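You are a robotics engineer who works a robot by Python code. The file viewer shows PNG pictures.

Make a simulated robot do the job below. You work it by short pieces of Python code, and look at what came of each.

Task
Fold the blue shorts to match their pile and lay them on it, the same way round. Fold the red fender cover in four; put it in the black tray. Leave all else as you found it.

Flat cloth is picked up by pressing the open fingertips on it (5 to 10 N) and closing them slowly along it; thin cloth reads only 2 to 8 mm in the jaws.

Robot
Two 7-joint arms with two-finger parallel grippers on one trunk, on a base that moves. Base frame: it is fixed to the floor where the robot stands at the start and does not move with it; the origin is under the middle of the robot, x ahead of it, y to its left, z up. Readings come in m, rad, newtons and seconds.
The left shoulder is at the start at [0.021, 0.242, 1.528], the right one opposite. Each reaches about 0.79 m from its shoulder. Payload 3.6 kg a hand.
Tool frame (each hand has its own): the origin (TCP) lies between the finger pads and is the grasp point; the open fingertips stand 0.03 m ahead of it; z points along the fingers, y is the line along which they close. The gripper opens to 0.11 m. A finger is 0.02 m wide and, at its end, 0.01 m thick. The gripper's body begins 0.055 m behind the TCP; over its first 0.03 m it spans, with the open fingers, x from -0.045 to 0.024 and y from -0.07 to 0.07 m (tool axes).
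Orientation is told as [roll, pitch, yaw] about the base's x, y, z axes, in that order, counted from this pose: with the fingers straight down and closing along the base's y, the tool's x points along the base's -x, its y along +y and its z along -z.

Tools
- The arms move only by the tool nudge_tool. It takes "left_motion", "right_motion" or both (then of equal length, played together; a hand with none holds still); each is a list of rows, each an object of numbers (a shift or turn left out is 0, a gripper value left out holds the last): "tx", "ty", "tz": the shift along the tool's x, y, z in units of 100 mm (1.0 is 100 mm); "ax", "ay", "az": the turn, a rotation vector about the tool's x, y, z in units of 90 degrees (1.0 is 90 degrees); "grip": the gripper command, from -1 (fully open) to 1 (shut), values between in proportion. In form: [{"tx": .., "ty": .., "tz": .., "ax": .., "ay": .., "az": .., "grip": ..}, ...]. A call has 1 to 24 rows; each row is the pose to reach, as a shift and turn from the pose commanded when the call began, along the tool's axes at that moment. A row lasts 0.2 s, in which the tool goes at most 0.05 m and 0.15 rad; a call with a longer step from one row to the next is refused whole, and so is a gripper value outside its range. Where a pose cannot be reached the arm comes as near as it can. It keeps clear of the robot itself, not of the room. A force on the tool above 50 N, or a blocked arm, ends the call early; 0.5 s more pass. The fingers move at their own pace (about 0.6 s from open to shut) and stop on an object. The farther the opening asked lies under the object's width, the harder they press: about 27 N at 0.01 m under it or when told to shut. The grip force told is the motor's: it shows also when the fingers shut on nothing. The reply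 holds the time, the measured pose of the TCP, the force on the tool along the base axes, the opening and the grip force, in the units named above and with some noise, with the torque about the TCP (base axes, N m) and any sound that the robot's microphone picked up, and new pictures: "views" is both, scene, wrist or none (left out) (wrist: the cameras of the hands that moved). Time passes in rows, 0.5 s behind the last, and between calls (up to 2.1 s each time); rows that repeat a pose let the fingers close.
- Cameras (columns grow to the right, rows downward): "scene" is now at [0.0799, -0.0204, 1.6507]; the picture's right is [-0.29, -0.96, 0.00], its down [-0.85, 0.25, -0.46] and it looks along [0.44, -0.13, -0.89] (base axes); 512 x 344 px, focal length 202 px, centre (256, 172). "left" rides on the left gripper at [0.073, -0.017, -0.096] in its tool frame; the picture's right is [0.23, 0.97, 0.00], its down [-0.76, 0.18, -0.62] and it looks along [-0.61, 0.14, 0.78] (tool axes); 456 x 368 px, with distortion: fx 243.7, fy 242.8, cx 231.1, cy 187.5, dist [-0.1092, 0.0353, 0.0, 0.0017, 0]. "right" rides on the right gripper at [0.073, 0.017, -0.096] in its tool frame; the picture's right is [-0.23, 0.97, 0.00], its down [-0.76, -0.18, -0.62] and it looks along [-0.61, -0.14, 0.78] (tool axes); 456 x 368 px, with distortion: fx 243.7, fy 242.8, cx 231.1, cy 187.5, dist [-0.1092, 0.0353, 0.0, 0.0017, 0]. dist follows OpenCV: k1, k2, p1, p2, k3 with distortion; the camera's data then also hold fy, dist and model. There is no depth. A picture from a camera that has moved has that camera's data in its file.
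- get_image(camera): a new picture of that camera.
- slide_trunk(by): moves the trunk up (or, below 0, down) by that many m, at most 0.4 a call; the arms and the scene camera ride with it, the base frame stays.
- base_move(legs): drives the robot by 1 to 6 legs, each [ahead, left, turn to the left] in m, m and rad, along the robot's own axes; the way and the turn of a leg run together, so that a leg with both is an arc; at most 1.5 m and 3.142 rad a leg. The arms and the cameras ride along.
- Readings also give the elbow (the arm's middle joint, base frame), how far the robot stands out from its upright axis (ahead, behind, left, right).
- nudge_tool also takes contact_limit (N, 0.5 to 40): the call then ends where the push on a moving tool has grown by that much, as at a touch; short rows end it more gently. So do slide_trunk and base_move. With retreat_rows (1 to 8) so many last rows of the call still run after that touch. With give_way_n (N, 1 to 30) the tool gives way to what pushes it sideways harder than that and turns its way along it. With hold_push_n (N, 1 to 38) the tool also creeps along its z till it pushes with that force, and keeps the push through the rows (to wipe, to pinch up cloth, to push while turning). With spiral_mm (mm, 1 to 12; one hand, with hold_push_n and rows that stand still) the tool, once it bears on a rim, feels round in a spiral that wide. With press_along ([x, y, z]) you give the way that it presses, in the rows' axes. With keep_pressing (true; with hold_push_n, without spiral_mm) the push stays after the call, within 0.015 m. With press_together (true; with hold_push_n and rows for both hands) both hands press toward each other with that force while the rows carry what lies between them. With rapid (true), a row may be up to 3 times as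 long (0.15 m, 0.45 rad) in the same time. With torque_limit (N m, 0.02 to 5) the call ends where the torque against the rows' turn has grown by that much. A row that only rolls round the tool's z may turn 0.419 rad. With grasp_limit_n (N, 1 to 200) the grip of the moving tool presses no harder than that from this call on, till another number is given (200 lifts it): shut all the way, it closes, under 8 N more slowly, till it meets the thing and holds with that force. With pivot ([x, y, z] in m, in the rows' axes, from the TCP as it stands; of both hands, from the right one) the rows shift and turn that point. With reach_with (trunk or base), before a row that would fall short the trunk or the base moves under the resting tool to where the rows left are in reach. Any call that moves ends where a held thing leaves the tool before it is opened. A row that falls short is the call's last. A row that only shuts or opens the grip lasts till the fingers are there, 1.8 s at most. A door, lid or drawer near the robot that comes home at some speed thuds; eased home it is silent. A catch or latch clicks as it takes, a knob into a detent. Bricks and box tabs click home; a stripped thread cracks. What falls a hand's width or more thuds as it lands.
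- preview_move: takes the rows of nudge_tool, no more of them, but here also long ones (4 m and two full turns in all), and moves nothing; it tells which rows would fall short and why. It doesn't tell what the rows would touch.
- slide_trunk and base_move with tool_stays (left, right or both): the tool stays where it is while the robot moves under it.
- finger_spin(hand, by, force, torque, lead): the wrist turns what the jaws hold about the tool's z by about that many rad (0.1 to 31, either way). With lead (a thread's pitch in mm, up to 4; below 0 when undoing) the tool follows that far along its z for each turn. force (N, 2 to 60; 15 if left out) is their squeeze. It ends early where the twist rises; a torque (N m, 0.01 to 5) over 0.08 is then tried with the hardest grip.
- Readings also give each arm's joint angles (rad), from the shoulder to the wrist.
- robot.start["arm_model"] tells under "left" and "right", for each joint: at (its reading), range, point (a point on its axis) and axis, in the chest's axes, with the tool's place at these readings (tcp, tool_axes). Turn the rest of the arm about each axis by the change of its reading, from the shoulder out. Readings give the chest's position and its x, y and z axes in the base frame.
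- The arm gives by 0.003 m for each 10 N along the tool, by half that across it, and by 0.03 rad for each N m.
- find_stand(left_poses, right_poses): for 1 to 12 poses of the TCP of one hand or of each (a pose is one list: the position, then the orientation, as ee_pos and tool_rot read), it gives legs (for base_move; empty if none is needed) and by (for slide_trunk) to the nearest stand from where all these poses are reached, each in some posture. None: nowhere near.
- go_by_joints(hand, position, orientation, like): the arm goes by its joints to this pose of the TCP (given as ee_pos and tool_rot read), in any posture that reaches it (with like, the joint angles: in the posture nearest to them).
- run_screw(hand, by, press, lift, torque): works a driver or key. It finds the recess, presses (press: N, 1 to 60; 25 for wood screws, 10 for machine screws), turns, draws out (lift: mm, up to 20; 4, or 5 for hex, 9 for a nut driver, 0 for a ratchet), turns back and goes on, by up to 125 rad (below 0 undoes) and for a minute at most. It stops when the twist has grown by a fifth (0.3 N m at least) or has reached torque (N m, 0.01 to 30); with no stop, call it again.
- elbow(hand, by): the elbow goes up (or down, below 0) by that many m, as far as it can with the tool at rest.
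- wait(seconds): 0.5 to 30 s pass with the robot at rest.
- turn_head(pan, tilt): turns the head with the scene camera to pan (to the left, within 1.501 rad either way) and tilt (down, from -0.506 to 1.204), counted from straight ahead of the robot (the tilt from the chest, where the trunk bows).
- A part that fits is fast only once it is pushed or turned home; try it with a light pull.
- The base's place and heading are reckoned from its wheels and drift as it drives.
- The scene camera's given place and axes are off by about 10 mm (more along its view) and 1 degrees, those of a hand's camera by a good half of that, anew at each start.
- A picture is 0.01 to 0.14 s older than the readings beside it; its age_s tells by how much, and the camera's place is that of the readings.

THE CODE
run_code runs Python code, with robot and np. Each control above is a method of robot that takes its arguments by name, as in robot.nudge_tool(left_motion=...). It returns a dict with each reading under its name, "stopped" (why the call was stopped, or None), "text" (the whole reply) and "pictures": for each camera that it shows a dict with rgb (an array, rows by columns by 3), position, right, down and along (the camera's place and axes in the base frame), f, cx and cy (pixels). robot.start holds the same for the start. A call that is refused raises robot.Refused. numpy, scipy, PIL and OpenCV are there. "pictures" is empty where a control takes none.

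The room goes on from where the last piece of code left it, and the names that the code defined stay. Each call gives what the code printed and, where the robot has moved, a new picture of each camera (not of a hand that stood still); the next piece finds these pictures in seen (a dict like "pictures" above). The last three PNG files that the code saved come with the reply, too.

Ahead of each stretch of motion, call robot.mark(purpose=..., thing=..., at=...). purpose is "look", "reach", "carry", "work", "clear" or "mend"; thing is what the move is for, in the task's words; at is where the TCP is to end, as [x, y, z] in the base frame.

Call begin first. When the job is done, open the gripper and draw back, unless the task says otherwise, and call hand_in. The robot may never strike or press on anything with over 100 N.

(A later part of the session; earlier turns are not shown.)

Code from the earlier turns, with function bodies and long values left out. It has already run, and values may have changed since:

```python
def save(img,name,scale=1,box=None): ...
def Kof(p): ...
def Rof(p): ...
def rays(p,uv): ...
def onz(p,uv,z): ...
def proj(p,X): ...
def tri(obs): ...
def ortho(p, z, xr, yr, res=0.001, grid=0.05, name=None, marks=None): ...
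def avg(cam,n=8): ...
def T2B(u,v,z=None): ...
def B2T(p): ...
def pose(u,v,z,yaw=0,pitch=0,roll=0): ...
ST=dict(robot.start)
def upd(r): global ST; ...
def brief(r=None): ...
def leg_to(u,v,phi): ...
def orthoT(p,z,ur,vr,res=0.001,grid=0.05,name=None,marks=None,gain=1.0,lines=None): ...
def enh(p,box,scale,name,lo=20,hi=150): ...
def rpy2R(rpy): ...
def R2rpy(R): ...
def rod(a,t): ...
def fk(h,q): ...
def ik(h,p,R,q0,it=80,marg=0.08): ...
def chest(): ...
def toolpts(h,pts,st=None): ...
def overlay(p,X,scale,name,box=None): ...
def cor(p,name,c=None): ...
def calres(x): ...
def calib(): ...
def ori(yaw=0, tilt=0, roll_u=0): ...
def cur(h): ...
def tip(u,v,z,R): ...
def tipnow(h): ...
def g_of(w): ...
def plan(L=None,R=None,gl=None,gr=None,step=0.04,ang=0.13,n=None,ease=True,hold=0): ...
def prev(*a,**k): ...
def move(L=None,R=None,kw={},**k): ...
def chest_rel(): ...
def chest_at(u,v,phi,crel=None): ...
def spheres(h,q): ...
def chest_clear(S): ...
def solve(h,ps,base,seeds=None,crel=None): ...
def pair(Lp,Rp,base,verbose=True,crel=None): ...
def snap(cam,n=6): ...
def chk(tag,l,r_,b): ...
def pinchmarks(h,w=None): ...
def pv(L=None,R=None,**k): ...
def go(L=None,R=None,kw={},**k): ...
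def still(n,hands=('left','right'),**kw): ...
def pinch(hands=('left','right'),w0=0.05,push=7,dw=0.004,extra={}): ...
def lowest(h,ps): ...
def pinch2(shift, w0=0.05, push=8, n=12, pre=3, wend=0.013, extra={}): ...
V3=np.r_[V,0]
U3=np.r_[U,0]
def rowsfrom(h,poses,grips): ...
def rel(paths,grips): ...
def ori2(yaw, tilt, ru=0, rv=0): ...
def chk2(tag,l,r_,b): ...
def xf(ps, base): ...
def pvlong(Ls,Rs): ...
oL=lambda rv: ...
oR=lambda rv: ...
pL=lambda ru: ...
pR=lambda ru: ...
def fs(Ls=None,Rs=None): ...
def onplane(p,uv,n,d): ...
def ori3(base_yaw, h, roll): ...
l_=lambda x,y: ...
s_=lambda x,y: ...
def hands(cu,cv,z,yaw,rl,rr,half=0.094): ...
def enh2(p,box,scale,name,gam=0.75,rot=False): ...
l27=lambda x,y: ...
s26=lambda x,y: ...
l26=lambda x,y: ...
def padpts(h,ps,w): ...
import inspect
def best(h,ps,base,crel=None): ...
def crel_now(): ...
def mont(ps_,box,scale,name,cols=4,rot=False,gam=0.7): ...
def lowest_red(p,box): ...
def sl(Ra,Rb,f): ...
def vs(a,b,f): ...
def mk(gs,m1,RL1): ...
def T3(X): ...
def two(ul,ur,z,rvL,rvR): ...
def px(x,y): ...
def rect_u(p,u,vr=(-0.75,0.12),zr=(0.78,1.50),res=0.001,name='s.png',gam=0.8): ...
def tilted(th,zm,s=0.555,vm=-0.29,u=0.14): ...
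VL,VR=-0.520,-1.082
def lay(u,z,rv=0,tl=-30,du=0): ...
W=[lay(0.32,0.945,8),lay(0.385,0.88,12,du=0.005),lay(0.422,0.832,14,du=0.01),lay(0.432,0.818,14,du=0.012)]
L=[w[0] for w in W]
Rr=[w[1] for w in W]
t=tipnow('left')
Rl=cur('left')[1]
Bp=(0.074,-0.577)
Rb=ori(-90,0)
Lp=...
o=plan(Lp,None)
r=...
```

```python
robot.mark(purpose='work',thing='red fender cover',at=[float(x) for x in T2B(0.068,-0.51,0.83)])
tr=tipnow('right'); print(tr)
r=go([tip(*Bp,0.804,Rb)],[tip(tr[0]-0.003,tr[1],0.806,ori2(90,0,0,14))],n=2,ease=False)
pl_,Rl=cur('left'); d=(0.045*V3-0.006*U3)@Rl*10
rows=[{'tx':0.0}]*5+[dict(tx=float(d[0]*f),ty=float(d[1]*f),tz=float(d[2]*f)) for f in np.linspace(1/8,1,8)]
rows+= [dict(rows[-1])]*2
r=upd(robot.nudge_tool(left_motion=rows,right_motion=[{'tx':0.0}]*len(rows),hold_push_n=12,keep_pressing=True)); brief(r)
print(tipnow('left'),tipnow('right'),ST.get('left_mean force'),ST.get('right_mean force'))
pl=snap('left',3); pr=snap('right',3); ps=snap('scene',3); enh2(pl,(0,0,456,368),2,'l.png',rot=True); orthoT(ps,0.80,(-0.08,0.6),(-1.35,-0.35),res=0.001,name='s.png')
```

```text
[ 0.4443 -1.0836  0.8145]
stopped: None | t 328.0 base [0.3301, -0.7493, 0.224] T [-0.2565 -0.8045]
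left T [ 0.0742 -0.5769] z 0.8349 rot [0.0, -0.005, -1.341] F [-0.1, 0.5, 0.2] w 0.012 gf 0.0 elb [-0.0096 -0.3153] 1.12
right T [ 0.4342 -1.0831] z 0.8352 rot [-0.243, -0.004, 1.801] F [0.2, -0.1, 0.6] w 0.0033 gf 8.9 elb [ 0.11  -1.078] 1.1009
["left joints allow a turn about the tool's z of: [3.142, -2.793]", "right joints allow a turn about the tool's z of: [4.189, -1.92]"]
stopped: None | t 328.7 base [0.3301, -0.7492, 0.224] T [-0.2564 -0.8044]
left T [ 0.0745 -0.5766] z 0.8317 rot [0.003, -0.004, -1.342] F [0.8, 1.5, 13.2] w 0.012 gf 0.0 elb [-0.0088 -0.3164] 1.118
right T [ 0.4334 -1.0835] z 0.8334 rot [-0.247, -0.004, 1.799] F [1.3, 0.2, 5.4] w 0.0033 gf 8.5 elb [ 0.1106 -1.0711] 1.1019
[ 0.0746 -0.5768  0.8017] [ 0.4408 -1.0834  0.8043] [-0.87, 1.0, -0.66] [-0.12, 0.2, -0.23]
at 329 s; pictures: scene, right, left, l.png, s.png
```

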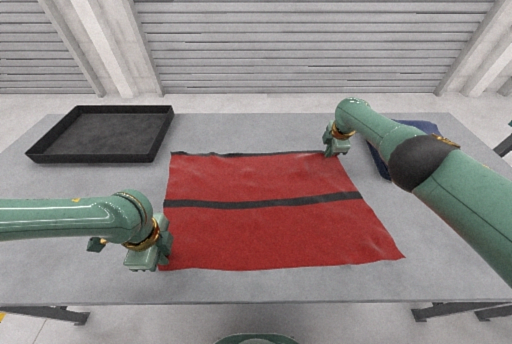

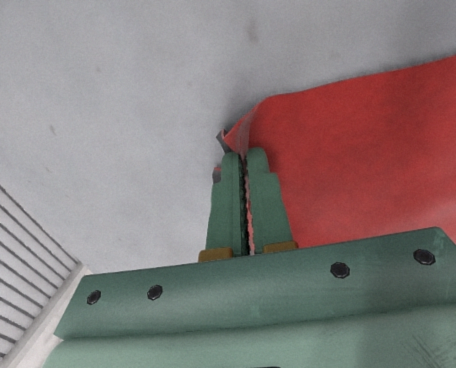

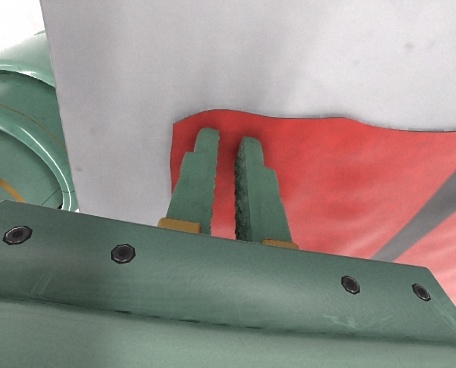

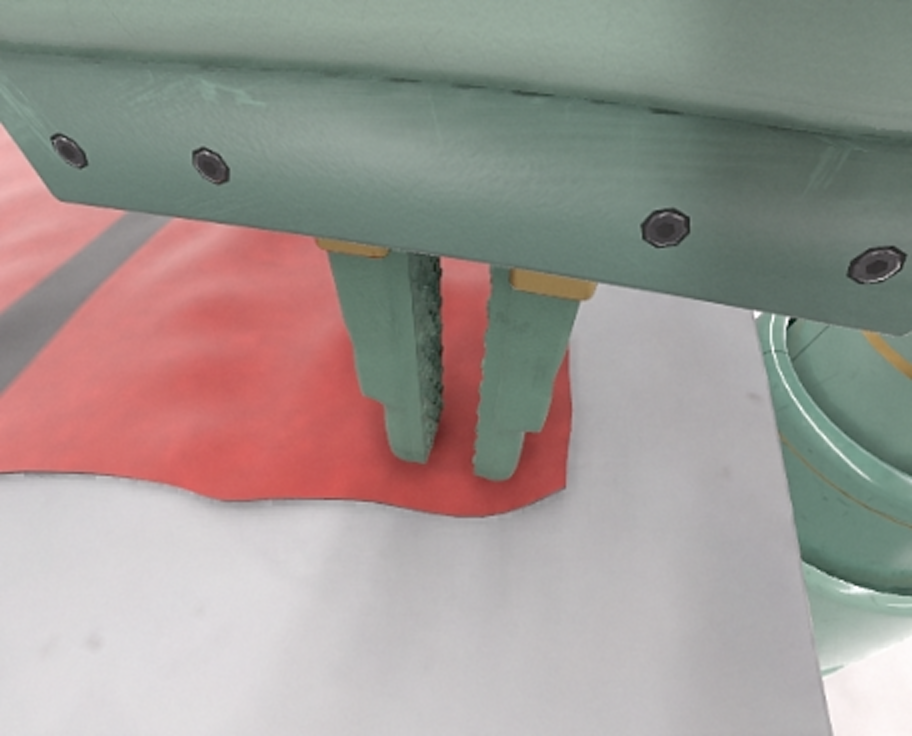

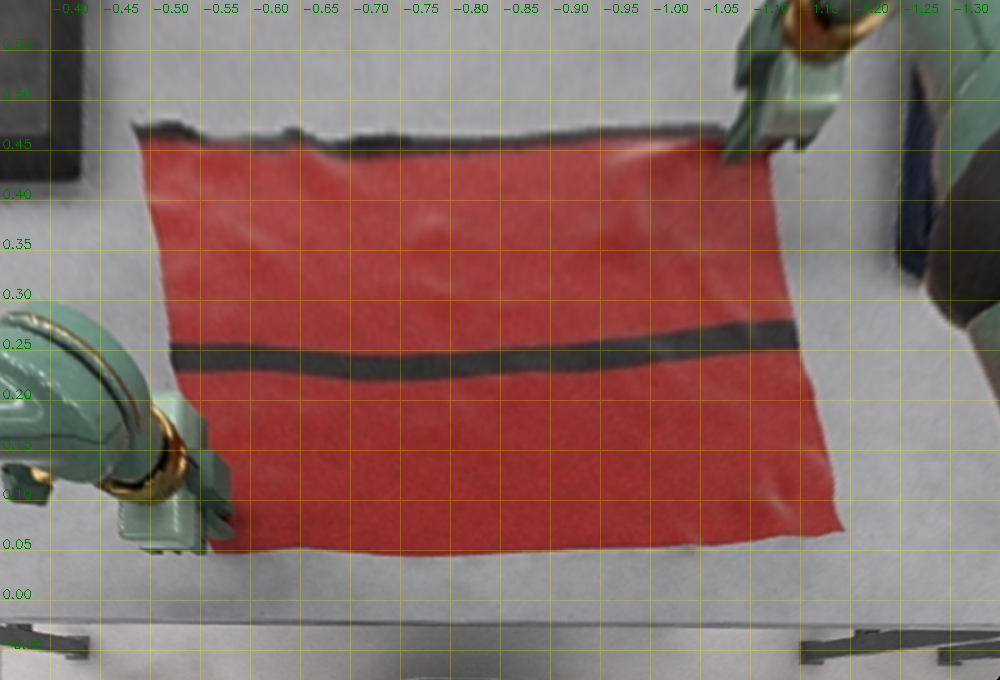

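```python
print(r['text'])
```

```text
clock: 328.7
left_ee_pos: [0.601, -0.4525, 0.8317]
left_tool_rot: [0.003, -0.004, -1.342]
left_ft_force: [0.8, 1.5, 13.2]
left_still pressing with: 12
left_moment: [0.07, 0.09, -0.01]
left_gripper_width: 0.012
left_gripper_force: 0.0
left_joint angles: [1.321, 1.011, -1.81, 2.251, 1.475, -1.517, 0.227]
left_elbow: [0.461, -0.2178, 1.118]
right_ee_pos: [1.0652, -0.8651, 0.8334]
right_tool_rot: [-0.247, -0.004, 1.799]
right_ft_force: [1.3, 0.2, 5.4]
right_still pressing with: 12
right_moment: [0.02, 0.03, 0.03]
right_gripper_width: 0.0033
right_gripper_force: 8.5
right_joint angles: [1.368, 0.155, -1.215, 0.225, 1.539, -1.251, -1.169]
right_elbow: [0.7479, -0.926, 1.1019]
right hand out of reach, approached as far as the arm can: row 2 (row 2: the arm is stretched; short by 0.0 m and 0.0 rad)
left joints allow a turn about the tool's z of: [3.142, -2.793]
right joints allow a turn about the tool's z of: [0.0, 0.0]
trunk travel left (down, up): [-0.312, 0.451]
robot x, y, heading: [0.3301, -0.7492, 0.224]
stands out: [0.73, 0.33, 0.56, 0.37]
chest position: [0.3799, -0.7392, 1.199]
chest axes: [[0.9664, 0.2178, -0.1363], [-0.2198, 0.9755, 0.0002], [0.133, 0.0298, 0.9907]]
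head pan, tilt: [-0.002, 0.85]
at 329 s; pictures: none, as the robot has not moved
```

```python
def slide(h,dvec,n,push,pre=1,post=2,**kw):
    p_,Rl=cur(h); d=np.array(dvec)@Rl*10
    rows=[{'tx':0.0}]*pre+[dict(tx=float(d[0]*f),ty=float(d[1]*f),tz=float(d[2]*f)) for f in np.linspace(1/n,1,n)]
    rows+= [dict(rows[-1])]*post
    r=upd(robot.nudge_tool(**{h+'_motion':rows},hold_push_n=push,**kw)); brief(r)
    print([l for l in r['text'].split('\n') if 'reach' in l or 'press' in l or 'mean' in l]); return r
r=slide('left',0.045*V3-0.006*U3,8,12,keep_pressing=True)
print(tipnow('left'),tipnow('right'))
pl=snap('left',3); pr=snap('right',3); ps=snap('scene',3); enh2(pl,(0,0,456,368),2,'l.png',rot=True); orthoT(ps,0.80,(-0.08,0.6),(-1.35,-0.35),res=0.001,name='s.png')
```

```text
stopped: None | t 331.1 base [0.3301, -0.7493, 0.224] T [-0.2565 -0.8045]
left T [ 0.0686 -0.5337] z 0.8317 rot [0.002, -0.007, -1.342] F [1.3, -3.0, 11.5] w 0.012 gf 0.2 elb [-0.0468 -0.29  ] 1.131
right T [ 0.4335 -1.0835] z 0.8333 rot [-0.246, -0.004, 1.801] F [0.9, 0.6, 5.5] w 0.0033 gf 8.6 elb [ 0.1106 -1.0711] 1.1019
['left_mean force: [1.2, -2.84, 11.56]', 'left_still pressing with: 12', 'right_mean force: [0.87, 0.54, 5.47]', 'right_still pressing with: 12']
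[ 0.0686 -0.5339  0.8017] [ 0.4408 -1.0834  0.8042]
at 331 s; pictures: scene, left, l.png, s.png
```

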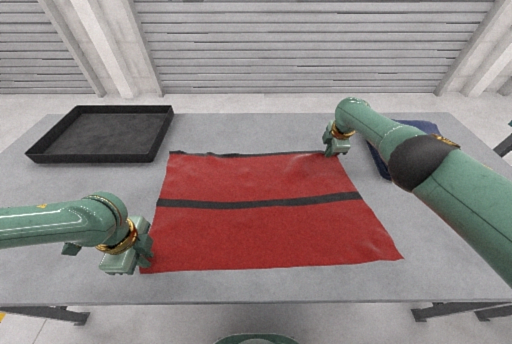

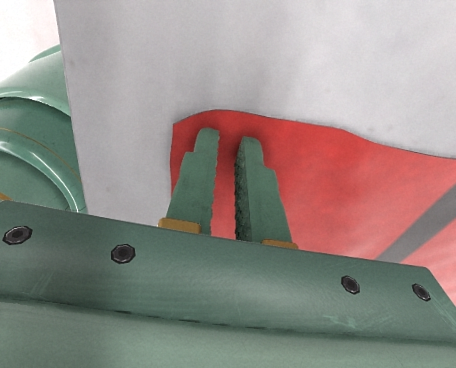

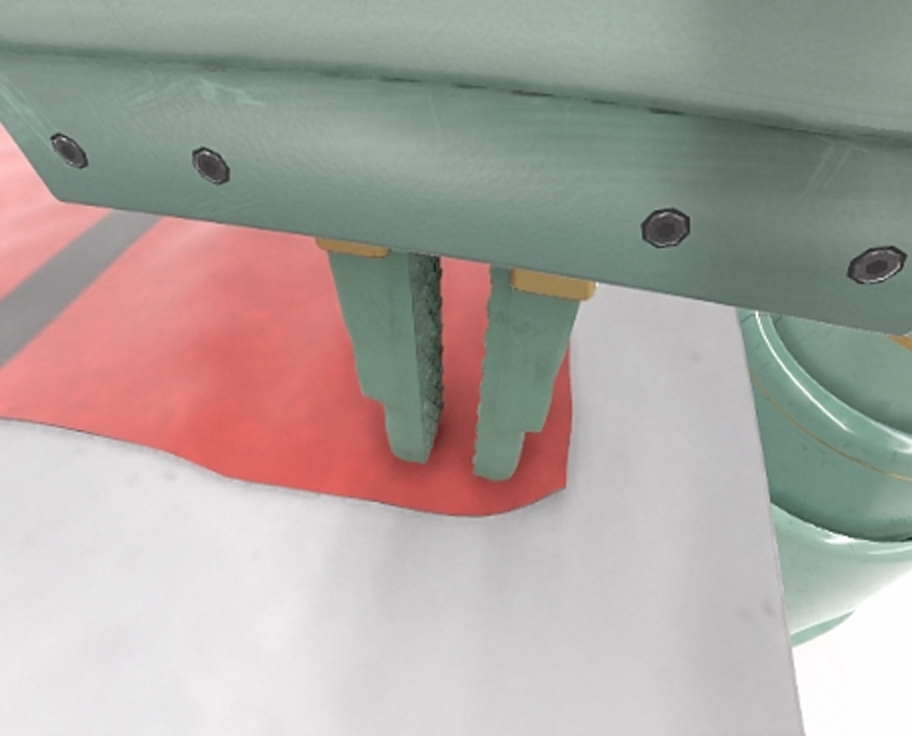

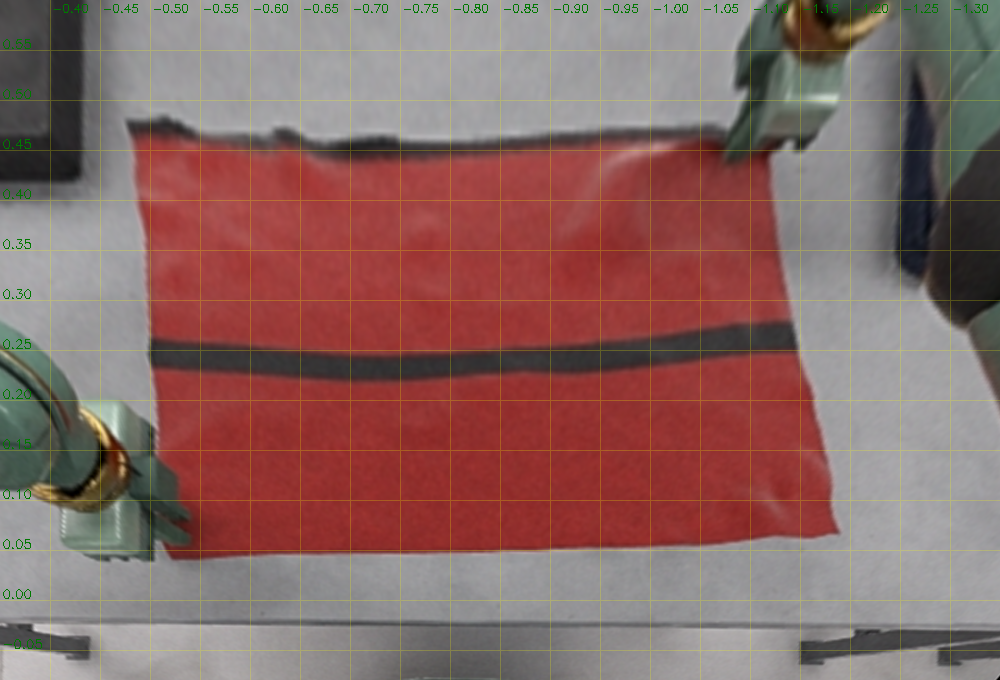

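```python
r=upd(robot.wait(seconds=2)); brief(r); print(ST.get('left_mean force'),ST.get('right_mean force'))
ps=snap('scene',4); orthoT(ps,0.80,(-0.08,0.6),(-1.35,-0.35),res=0.001,name='s.png')
```

```text
stopped: None | t 333.1 base [0.3301, -0.7493, 0.224] T [-0.2565 -0.8045]
left T [ 0.0686 -0.5336] z 0.8317 rot [0.002, -0.005, -1.342] F [1.3, -2.7, 11.3] w 0.012 gf 0.0 elb [-0.0468 -0.29  ] 1.131
right T [ 0.4335 -1.0836] z 0.8332 rot [-0.246, -0.005, 1.799] F [0.5, 0.2, 5.0] w 0.0033 gf 9.0 elb [ 0.1128 -1.0623] 1.1051
[1.21, -2.67, 11.41] [0.57, 0.24, 5.19]
at 333 s; pictures: scene, s.png
```

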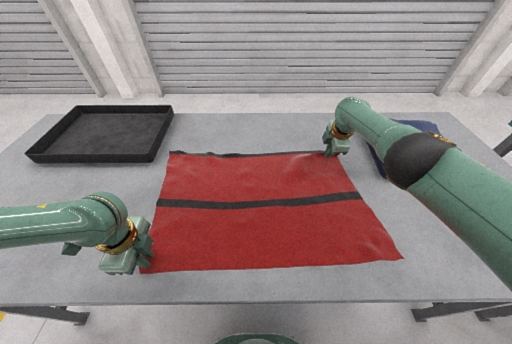

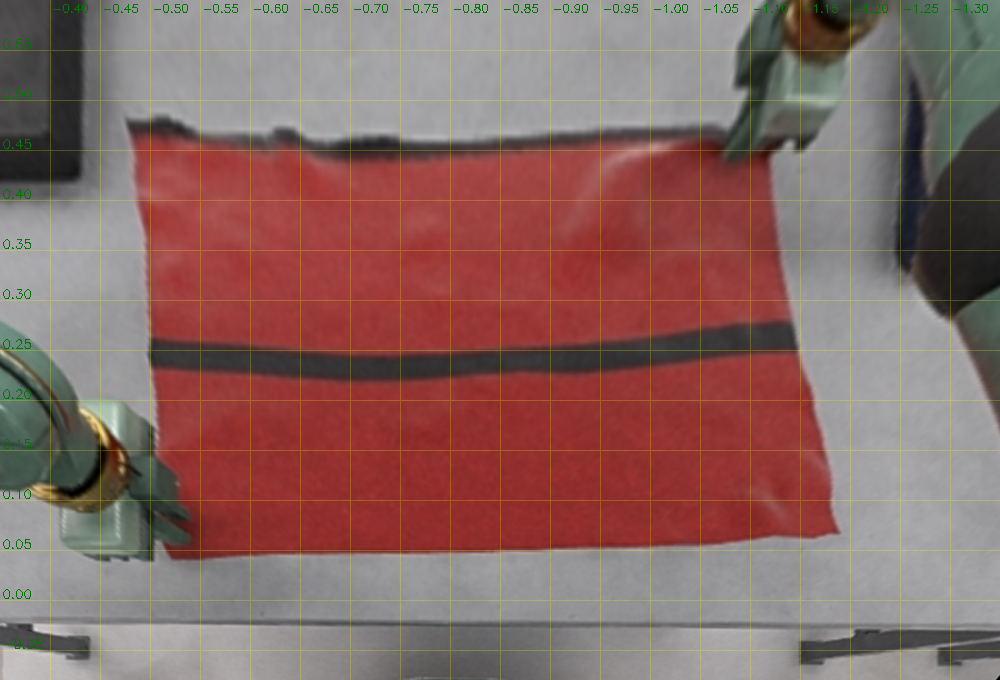

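```python
def slide2(dv,n,push,pre=0,post=2,**kw):
    o={}
    for h,dvec in dv.items():
        p_,Rl=cur(h); d=np.array(dvec)@Rl*10
        rows=[{'tx':0.0}]*pre+[dict(tx=float(d[0]*f),ty=float(d[1]*f),tz=float(d[2]*f)) for f in np.linspace(1/n,1,n)]
        o[h+'_motion']=rows+[dict(rows[-1])]*post
    r=upd(robot.nudge_tool(**o,hold_push_n=push,**kw)); brief(r)
    print([l for l in r['text'].split('\n') if 'reach' in l or 'press' in l or 'mean' in l]); return r
r=slide2({'left':0.04*V3-0.003*U3,'right':-0.03*V3-0.016*U3},8,8,keep_pressing=True)
print(tipnow('left'),tipnow('right'))
pl=snap('left',3); pr=snap('right',3); ps=snap('scene',3); enh2(pr,(130,60,380,270),4,'r.png',rot=True); orthoT(ps,0.80,(-0.08,0.6),(-1.35,-0.35),res=0.001,name='s.png')
```

```text
stopped: None | t 334.2 base [0.3301, -0.7493, 0.224] T [-0.2565 -0.8045]
left T [ 0.0673 -0.5181] z 0.8318 rot [0.004, -0.007, -1.342] F [1.1, -2.4, 8.3] w 0.012 gf 0.0 elb [-0.0598 -0.2833] 1.1359
right T [ 0.4302 -1.0923] z 0.8331 rot [-0.246, -0.007, 1.801] F [-1.3, 2.1, 8.2] w 0.0033 gf 8.6 elb [ 0.1151 -1.0476] 1.1132
['left_still pressing with: 8', 'right_still pressing with: 8', 'right hand out of reach, approached as far as the arm can: row 3 (row 3: joint 4 at its end (1 is at the shoulder); short by 0.001 m and 0.0 rad)']
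[ 0.0674 -0.5183  0.8018] [ 0.4375 -1.092   0.804 ]
at 334 s; pictures: scene, right, left, r.png, s.png
```

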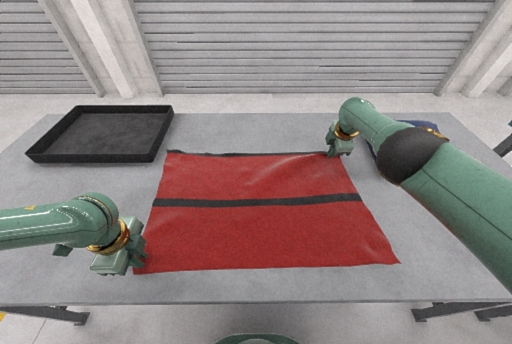

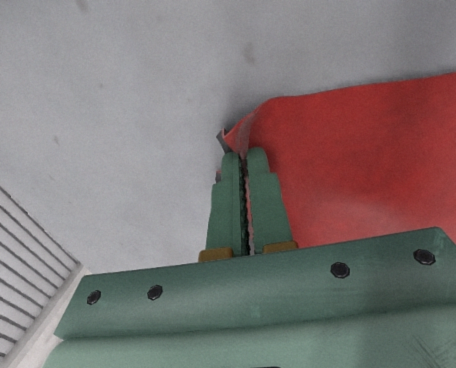

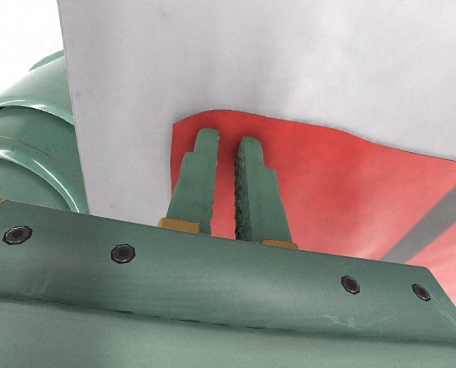

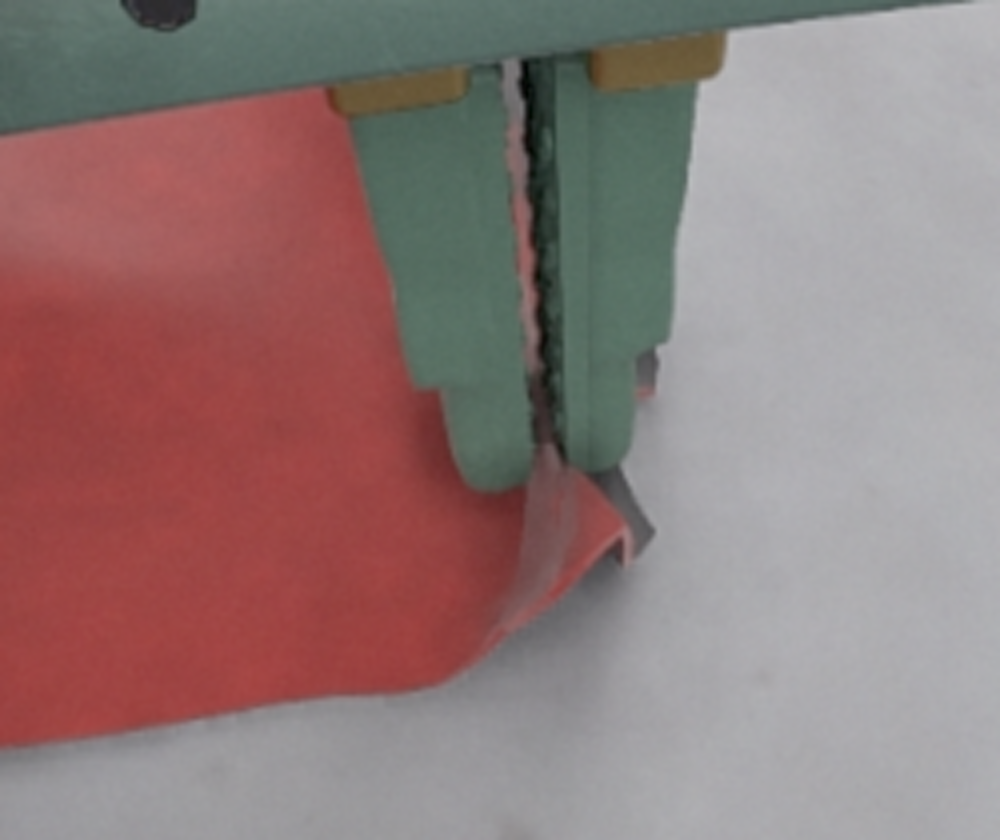

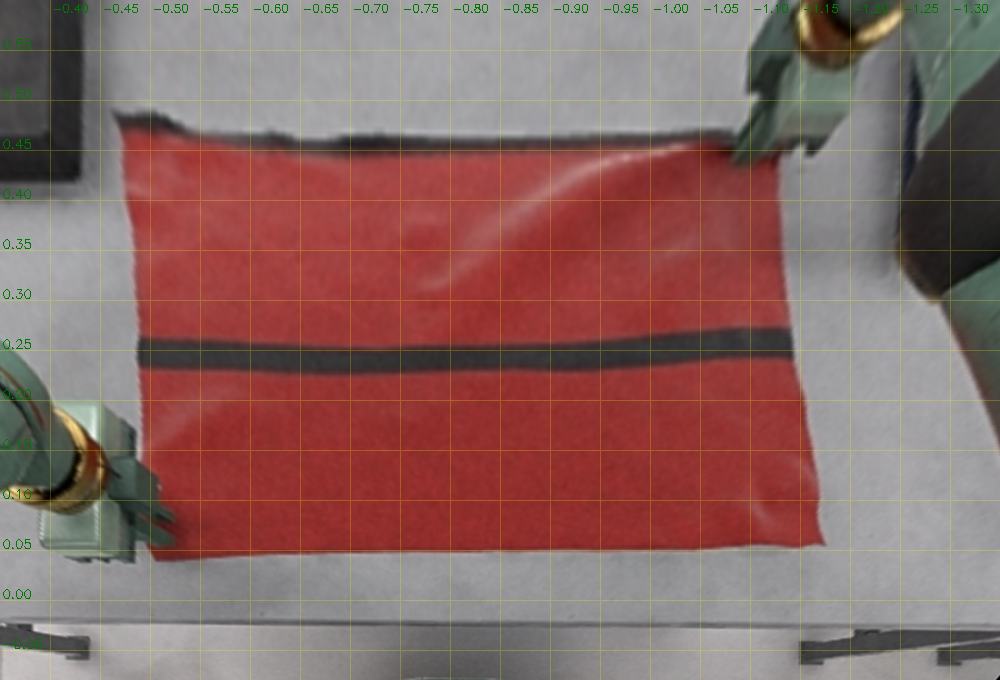

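```python
tr=tipnow('right')
Rr=[tip(tr[0]-0.006,tr[1]-0.004,0.809,ori2(90,0,0,15)),tip(tr[0]-0.008,tr[1]-0.038,0.81,ori2(90,0,0,17))]
r=go(None,Rr,n=6)
if r and not r['stopped']:
    r=slide('left',0.012*V3,3,8,pre=0,post=1,keep_pressing=True)
print(tipnow('left'),tipnow('right'))
pr=snap('right',3); ps=snap('scene',4); enh2(pr,(130,60,380,270),4,'r.png',rot=True); orthoT(ps,0.80,(-0.08,0.6),(-1.35,-0.35),res=0.001,name='s.png')
```

```text
NOT MOVED: right hand would fall short: row 1, 2, 3, 4, 5, 6 (row 1: joint 4 at its end (1 is at the shoulder); short by 0.007 m and 0.017 rad; another posture of the arm reaches the last pose; with reach_with the robot looks for a place from which the rows are in reach)
[ 0.0674 -0.5183  0.8018] [ 0.4375 -1.092   0.804 ]
at 334 s; pictures: scene, r.png, s.png
```

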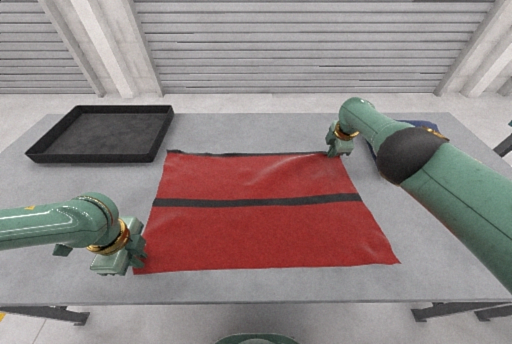

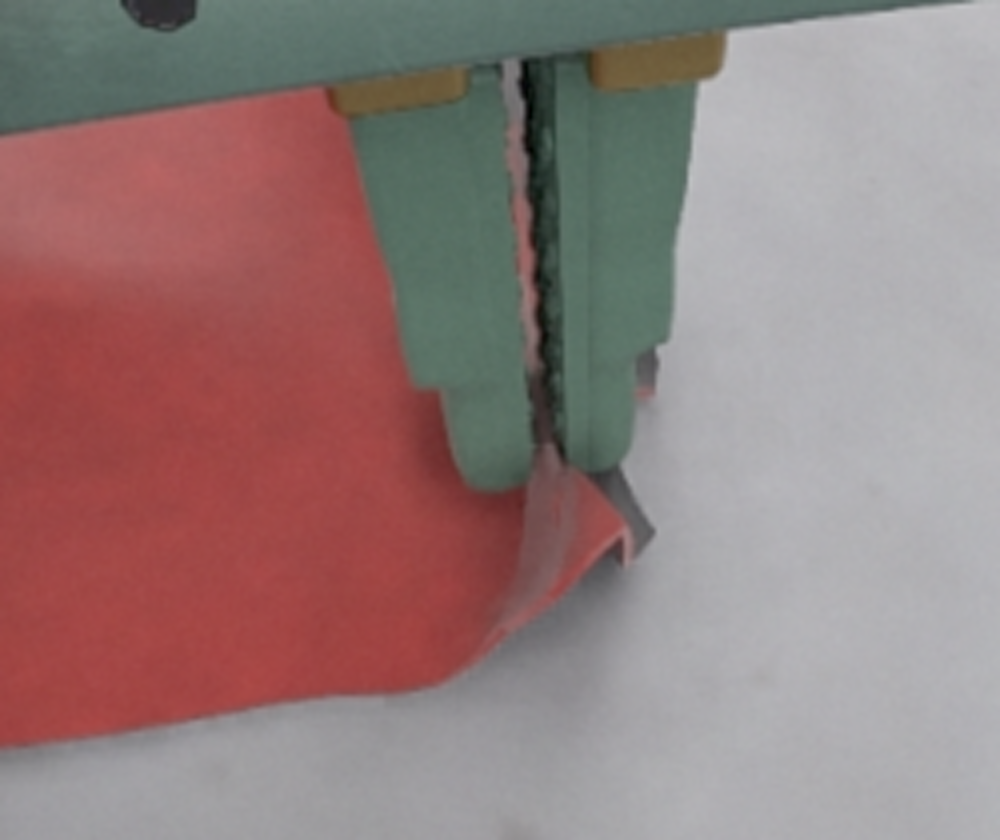

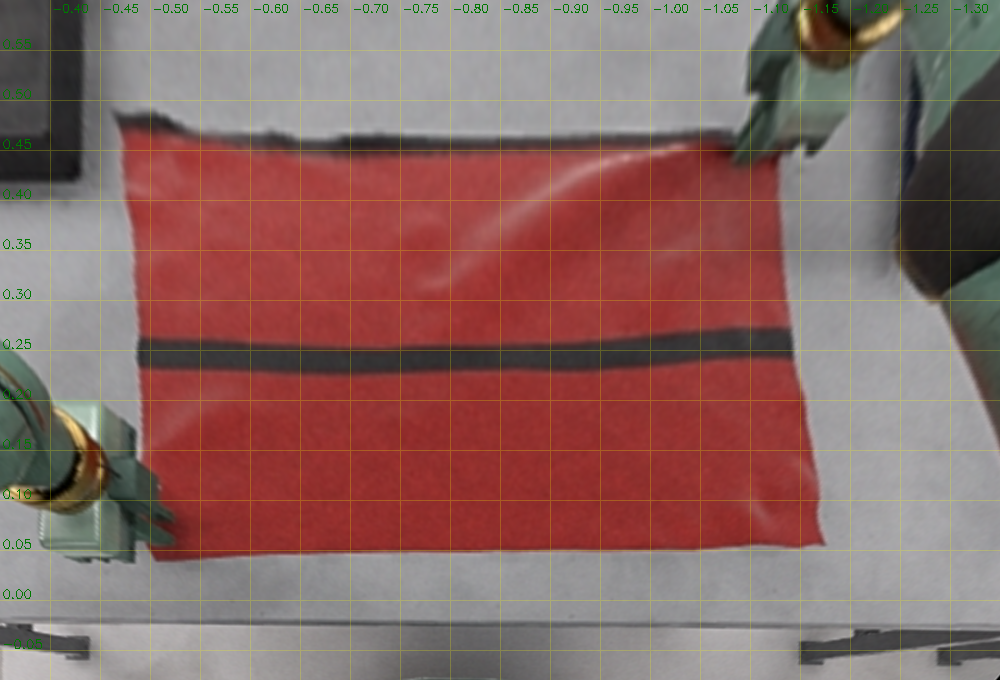

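```python
print(np.round(ST['right_joint angles'],3))
tr=tipnow('right')
for nm,Rr in {'up':[tip(tr[0],tr[1],0.81,ori2(90,0,0,14))],
 'up less lean':[tip(tr[0],tr[1]-0.002,0.81,ori2(90,0,0,13))],
 'right':[tip(tr[0],tr[1]-0.004,0.809,ori2(90,0,0,14)),tip(tr[0],tr[1]-0.038,0.81,ori2(90,0,0,14))],
 'right,back':[tip(tr[0],tr[1]-0.004,0.809,ori2(90,0,0,14)),tip(tr[0]-0.003,tr[1]-0.038,0.81,ori2(90,0,0,14))],
 'out then in':[tip(tr[0]+0.003,tr[1]-0.01,0.81,ori2(90,0,0,14)),tip(tr[0]-0.01,tr[1]-0.038,0.81,ori2(90,0,0,16))],
 'far in':[tip(tr[0],tr[1],0.81,ori2(90,0,0,14)),tip(tr[0]-0.1,tr[1]-0.038,0.9,ori2(90,0,0,14))]}.items():
    print(nm,pv(None,Rr,n=6)[:260])
# reach against joint 4
q=np.array(ST['right_joint angles'])
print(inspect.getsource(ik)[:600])
```

```text
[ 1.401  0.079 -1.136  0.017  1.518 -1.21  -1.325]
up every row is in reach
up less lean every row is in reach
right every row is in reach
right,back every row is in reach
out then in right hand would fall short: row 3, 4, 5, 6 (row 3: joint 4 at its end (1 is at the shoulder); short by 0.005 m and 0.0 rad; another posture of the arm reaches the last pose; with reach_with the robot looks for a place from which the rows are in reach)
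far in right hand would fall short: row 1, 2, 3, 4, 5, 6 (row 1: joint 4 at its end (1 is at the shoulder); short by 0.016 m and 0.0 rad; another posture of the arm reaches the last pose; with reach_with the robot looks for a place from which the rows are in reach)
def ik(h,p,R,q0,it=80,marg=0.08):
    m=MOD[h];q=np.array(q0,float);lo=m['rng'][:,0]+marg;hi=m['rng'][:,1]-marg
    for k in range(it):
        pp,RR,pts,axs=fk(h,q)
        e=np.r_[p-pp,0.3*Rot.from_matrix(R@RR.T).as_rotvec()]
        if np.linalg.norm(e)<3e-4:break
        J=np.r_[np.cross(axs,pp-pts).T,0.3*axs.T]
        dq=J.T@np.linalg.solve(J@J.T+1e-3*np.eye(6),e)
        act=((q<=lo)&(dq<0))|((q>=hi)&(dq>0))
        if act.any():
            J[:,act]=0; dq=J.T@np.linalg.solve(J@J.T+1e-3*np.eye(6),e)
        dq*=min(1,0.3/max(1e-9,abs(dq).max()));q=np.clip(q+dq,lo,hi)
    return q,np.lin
at 334 s; pictures: scene
```

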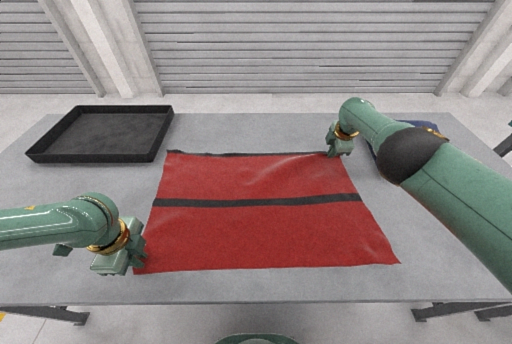

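```python
Rr=[tip(tr[0],tr[1]-0.004,0.809,ori2(90,0,0,14)),tip(tr[0]+0.001,tr[1]-0.038,0.811,ori2(90,0,0,14))]
r=go(None,Rr,n=6); print(np.round(ST['right_joint angles'],3))
if r and not r['stopped']:
    r=slide('left',0.012*V3,3,8,pre=0,post=1,keep_pressing=True)
print(tipnow('left'),tipnow('right'))
pr=snap('right',3); ps=snap('scene',4); enh2(pr,(130,60,380,270),4,'r.png',rot=True); orthoT(ps,0.80,(-0.08,0.6),(-1.35,-0.35),res=0.001,name='s.png')
q=np.array(ST['right_joint angles'])
for a in np.arange(0,0.8,0.1):
    qq=q.copy();qq[3]=a; pp,RR,pts,axs=fk('right',qq); print('%.1f'%a,'%.4f'%np.linalg.norm(pts[5]-pts[1]),end='; ')
```

```text
stopped: None | t 335.7 base [0.3301, -0.7492, 0.224] T [-0.2564 -0.8044]
left T [ 0.0673 -0.5183] z 0.8318 rot [0.004, -0.004, -1.342] F [0.3, -0.6, 8.8] w 0.012 gf 0.1 elb [-0.0598 -0.2833] 1.1359
right T [ 0.4289 -1.1316] z 0.8363 rot [-0.243, 0.002, 1.803] F [-1.0, 1.6, -0.2] w 0.0033 gf 8.9 elb [ 0.1133 -1.0771] 1.1111
["right joints allow a turn about the tool's z of: [4.363, -1.745]"]
[ 1.391  0.171 -1.112  0.091  1.511 -1.239 -1.34 ]
stopped: None | t 336.8 base [0.3301, -0.7493, 0.224] T [-0.2565 -0.8045]
left T [ 0.0681 -0.5073] z 0.8321 rot [0.004, -0.007, -1.344] F [1.9, -3.3, 8.1] w 0.012 gf 0.1 elb [-0.0687 -0.278 ] 1.1399
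right T [ 0.4289 -1.1315] z 0.8359 rot [-0.243, 0.002, 1.803] F [-1.1, 1.6, -0.2] w 0.0033 gf 8.7 elb [ 0.1133 -1.078 ] 1.1109
['left_still pressing with: 8']
[ 0.0682 -0.5075  0.8021] [ 0.4361 -1.1315  0.8068]
0.0 0.6000; 0.1 0.6022; 0.2 0.6028; 0.3 0.6020; 0.4 0.5996; 0.5 0.5958; 0.6 0.5905; 0.7 0.5837;
at 337 s; pictures: scene, right, left, r.png, s.png
```

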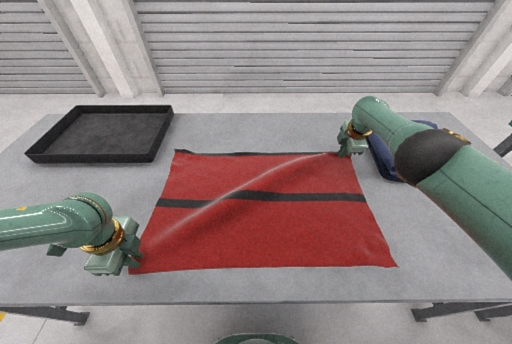

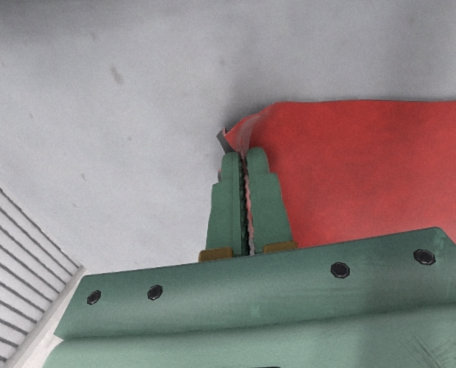

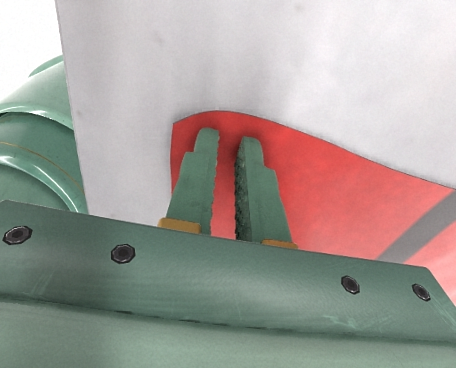

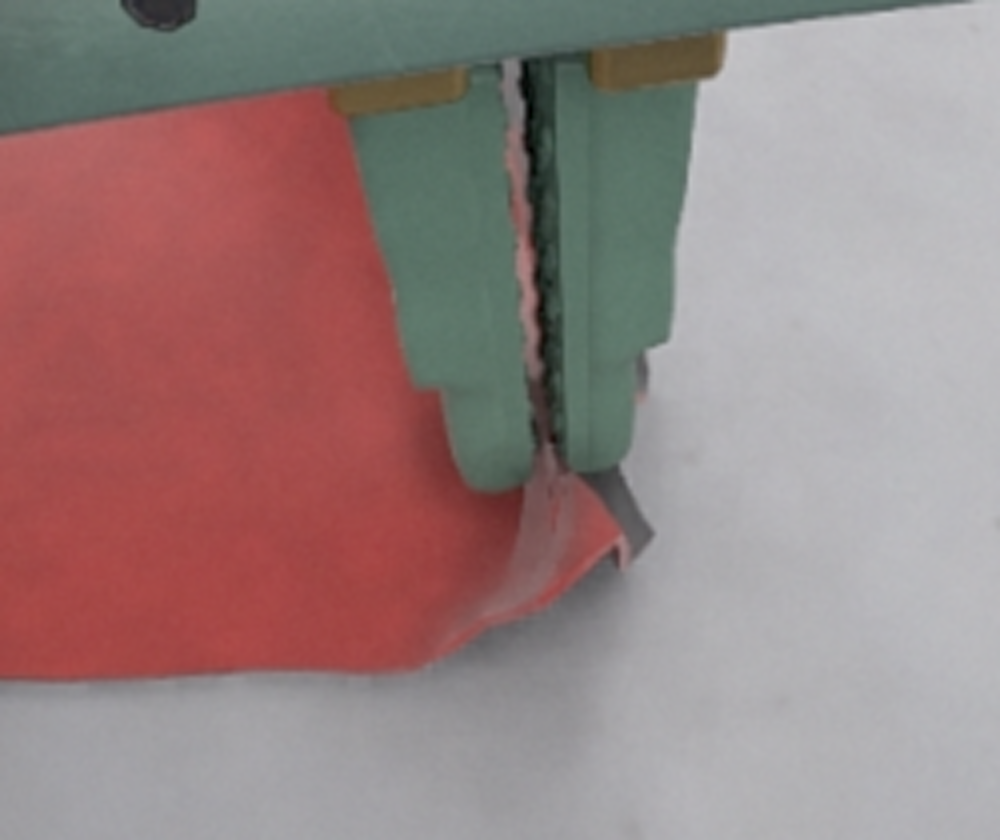

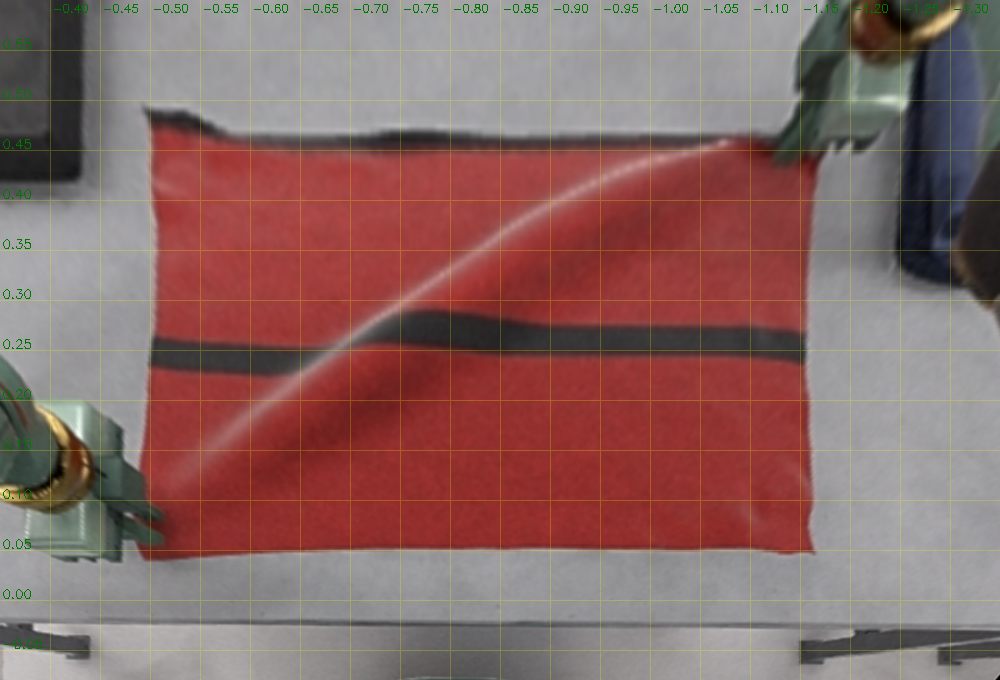

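```python
robot.mark(purpose='reach',thing='red fender cover',at=[float(x) for x in T2B(0.455,-0.515,0.83)])
t=tipnow('left')
Lp=[tip(t[0],t[1],0.83,Rb),tip(0.16,-0.51,0.875,Rb),tip(0.36,-0.51,0.875,ori(-90,0))]
r=go(Lp,None,gl=0.045)
pl=snap('left',3); ps=snap('scene',4); enh2(pl,(0,0,456,368),2,'l.png',rot=True); orthoT(ps,0.80,(-0.08,0.6),(-1.35,-0.35),res=0.001,name='s.png')
```

```text
stopped: None | t 339.2 base [0.3301, -0.7493, 0.224] T [-0.2565 -0.8045]
left T [ 0.3594 -0.5083] z 0.9009 rot [-0.011, 0.0, -1.344] F [-0.3, -0.1, -0.1] w 0.045 gf 0.1 elb [ 0.0892 -0.4204] 1.142
right T [ 0.4296 -1.1315] z 0.8357 rot [-0.243, 0.005, 1.803] F [0.1, 0.1, -0.2] w 0.0033 gf 8.8 elb [ 0.1131 -1.0778] 1.1102
["left joints allow a turn about the tool's z of: [2.443, -3.84]"]
at 339 s; pictures: scene, left, l.png, s.png
```

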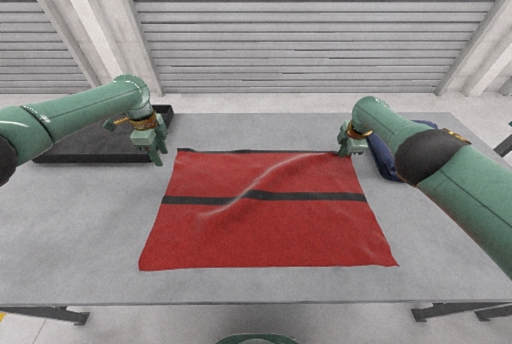

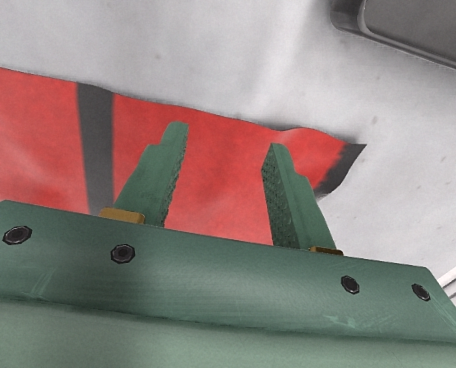

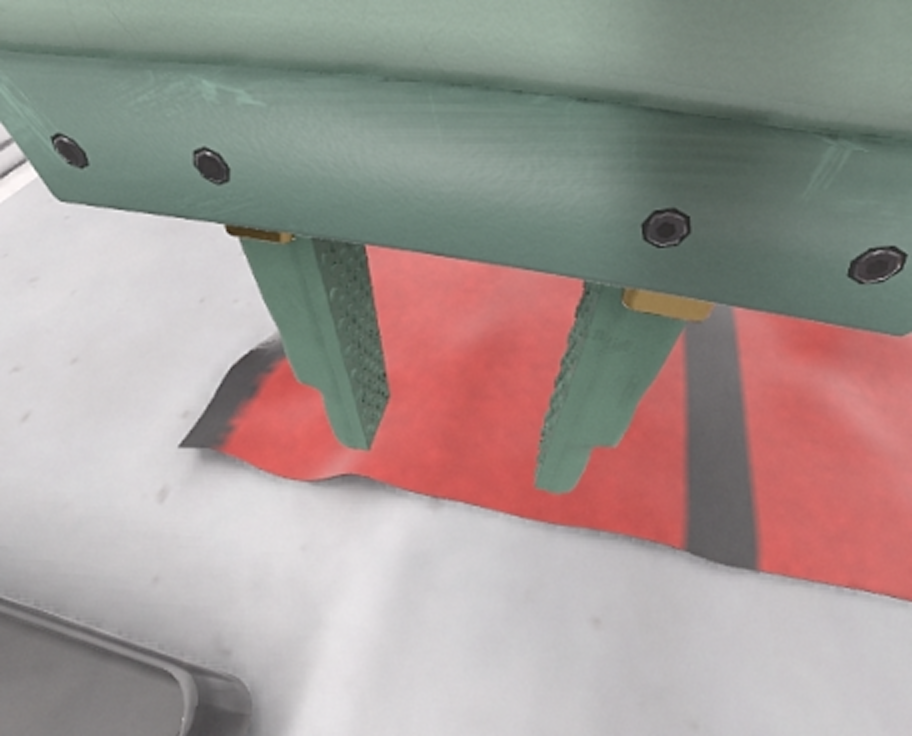

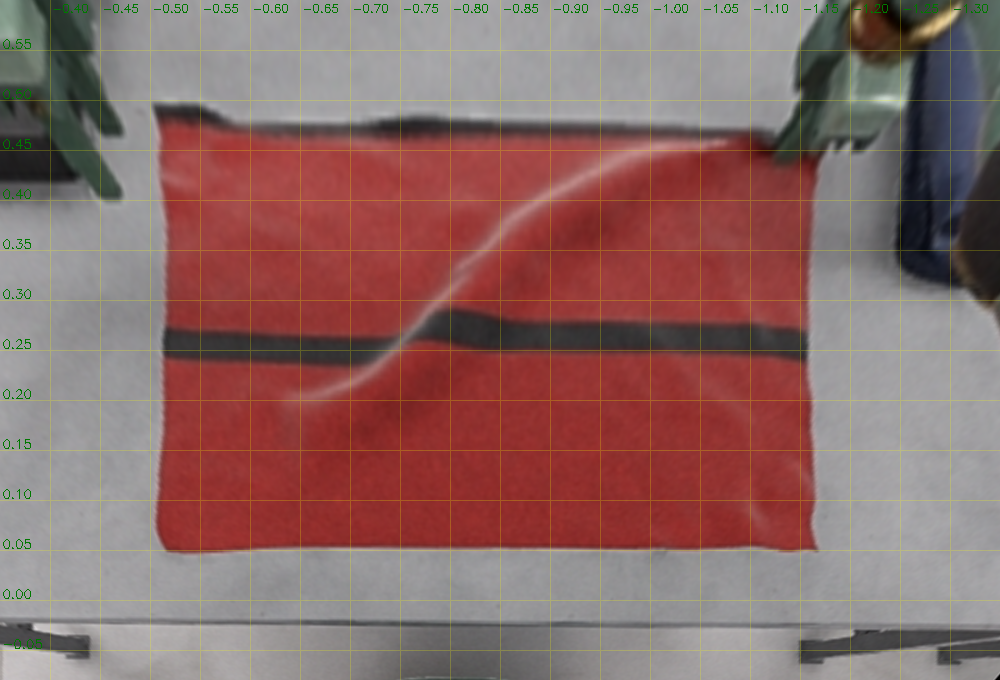

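```python
tr=tipnow('right'); print(tr,np.round(ST['right_joint angles'],3))
for du in (0,0.002,0.004,0.008):
    Rr=[tip(tr[0]+du,tr[1],0.812,ori2(90,0,0,14)),tip(tr[0]+du+0.002,tr[1],0.82,ori2(90,0,0,14)),tip(tr[0]-0.03,tr[1],0.85,ori2(90,0,0,14))]
    print(du,pv(None,Rr,n=6)[:200])
p_=tip(tr[0]-0.006,tr[1],0.83,ori2(90,0,0,14))
c=np.array(ST['chest position']);Cx=np.array(ST['chest axes']).T
q0=np.array(ST['right_joint angles']); q1=q0.copy(); q1[3]=0.6
q,e=ik('right',Cx.T@(p_[0]-c),Cx.T@p_[1],q1); print(np.round(q,3),e)
for f in np.linspace(0,1,6):
    pp,RR,_,_=fk('right',q0+(q-q0)*f); X=c+Cx@(pp+0.03*RR[:,2]); print(np.round(T3(X),4))
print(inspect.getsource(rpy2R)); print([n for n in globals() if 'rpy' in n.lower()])
```

```text
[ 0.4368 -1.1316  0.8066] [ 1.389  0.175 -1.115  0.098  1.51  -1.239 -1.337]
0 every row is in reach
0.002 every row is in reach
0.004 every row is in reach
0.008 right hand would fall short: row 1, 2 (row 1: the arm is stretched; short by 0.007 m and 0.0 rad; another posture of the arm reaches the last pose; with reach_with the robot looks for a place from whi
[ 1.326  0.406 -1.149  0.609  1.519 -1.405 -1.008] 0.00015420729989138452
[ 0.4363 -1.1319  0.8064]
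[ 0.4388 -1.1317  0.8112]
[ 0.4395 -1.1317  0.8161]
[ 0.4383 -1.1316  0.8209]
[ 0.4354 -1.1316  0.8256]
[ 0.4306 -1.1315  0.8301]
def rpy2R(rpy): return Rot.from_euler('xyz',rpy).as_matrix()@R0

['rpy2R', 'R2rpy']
at 339 s; pictures: scene
```

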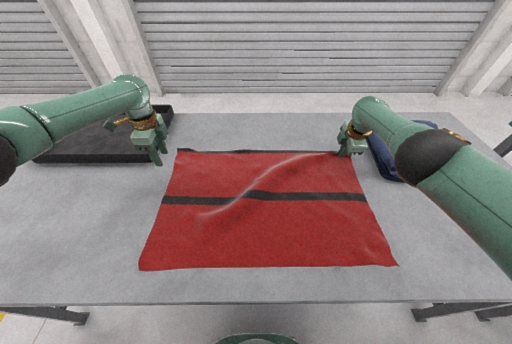

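```python
Rr=[tip(tr[0]+0.002,tr[1],0.812,ori2(90,0,0,14)),tip(tr[0]+0.004,tr[1],0.82,ori2(90,0,0,14)),tip(tr[0]-0.008,tr[1],0.828,ori2(90,0,0,14))]
r=go(None,Rr,n=4); print(np.round(ST['right_joint angles'],3))
if ST['right_joint angles'][3]>0.25:
    r=upd(robot.base_move(legs=[leg_to(-0.18,-0.825,0.0)],tool_stays='right')); brief(r)
    print(tipnow('left'),tipnow('right'),np.round(ST['right_joint angles'],3))
    pl=snap('left',4); ps=snap('scene',4); enh2(pl,(130,60,400,270),4,'l.png',rot=True); orthoT(ps,0.80,(-0.08,0.6),(-1.35,-0.35),res=0.001,name='s.png')
```

```text
stopped: None | t 340.4 base [0.3301, -0.7492, 0.224] T [-0.2564 -0.8044]
left T [ 0.3597 -0.5081] z 0.9001 rot [-0.007, 0.004, -1.344] F [0.0, 0.3, 0.1] w 0.045 gf 0.1 elb [ 0.0892 -0.4204] 1.142
right T [ 0.4218 -1.1319] z 0.8572 rot [-0.244, 0.0, 1.796] F [0.2, 0.0, -0.5] w 0.0033 gf 8.6 elb [ 0.0903 -1.1495] 1.0929
["right joints allow a turn about the tool's z of: [4.014, -1.92]"]
[ 1.309  0.41  -1.117  0.627  1.492 -1.415 -0.997]
stopped: None | t 343.0 base [0.409, -0.7501, 0.229] T [-0.1798 -0.8231]
left T [ 0.4332 -0.5267] z 0.9003 rot [-0.007, 0.004, -1.339] F [0.0, 0.1, -0.6] w 0.045 gf 0.0 elb [ 0.1626 -0.4405] 1.1421
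right T [ 0.4198 -1.1317] z 0.8570 rot [-0.244, 0.0, 1.801] F [0.4, 0.5, -0.7] w 0.0033 gf 8.3 elb [ 0.1112 -1.2509] 1.0729
[ 0.433  -0.5266  0.8703] [ 0.427  -1.1317  0.8279] [ 1.155  0.707 -1.148  1.306  1.489 -1.536 -0.579]
at 343 s; pictures: scene, right, left, l.png, s.png
```

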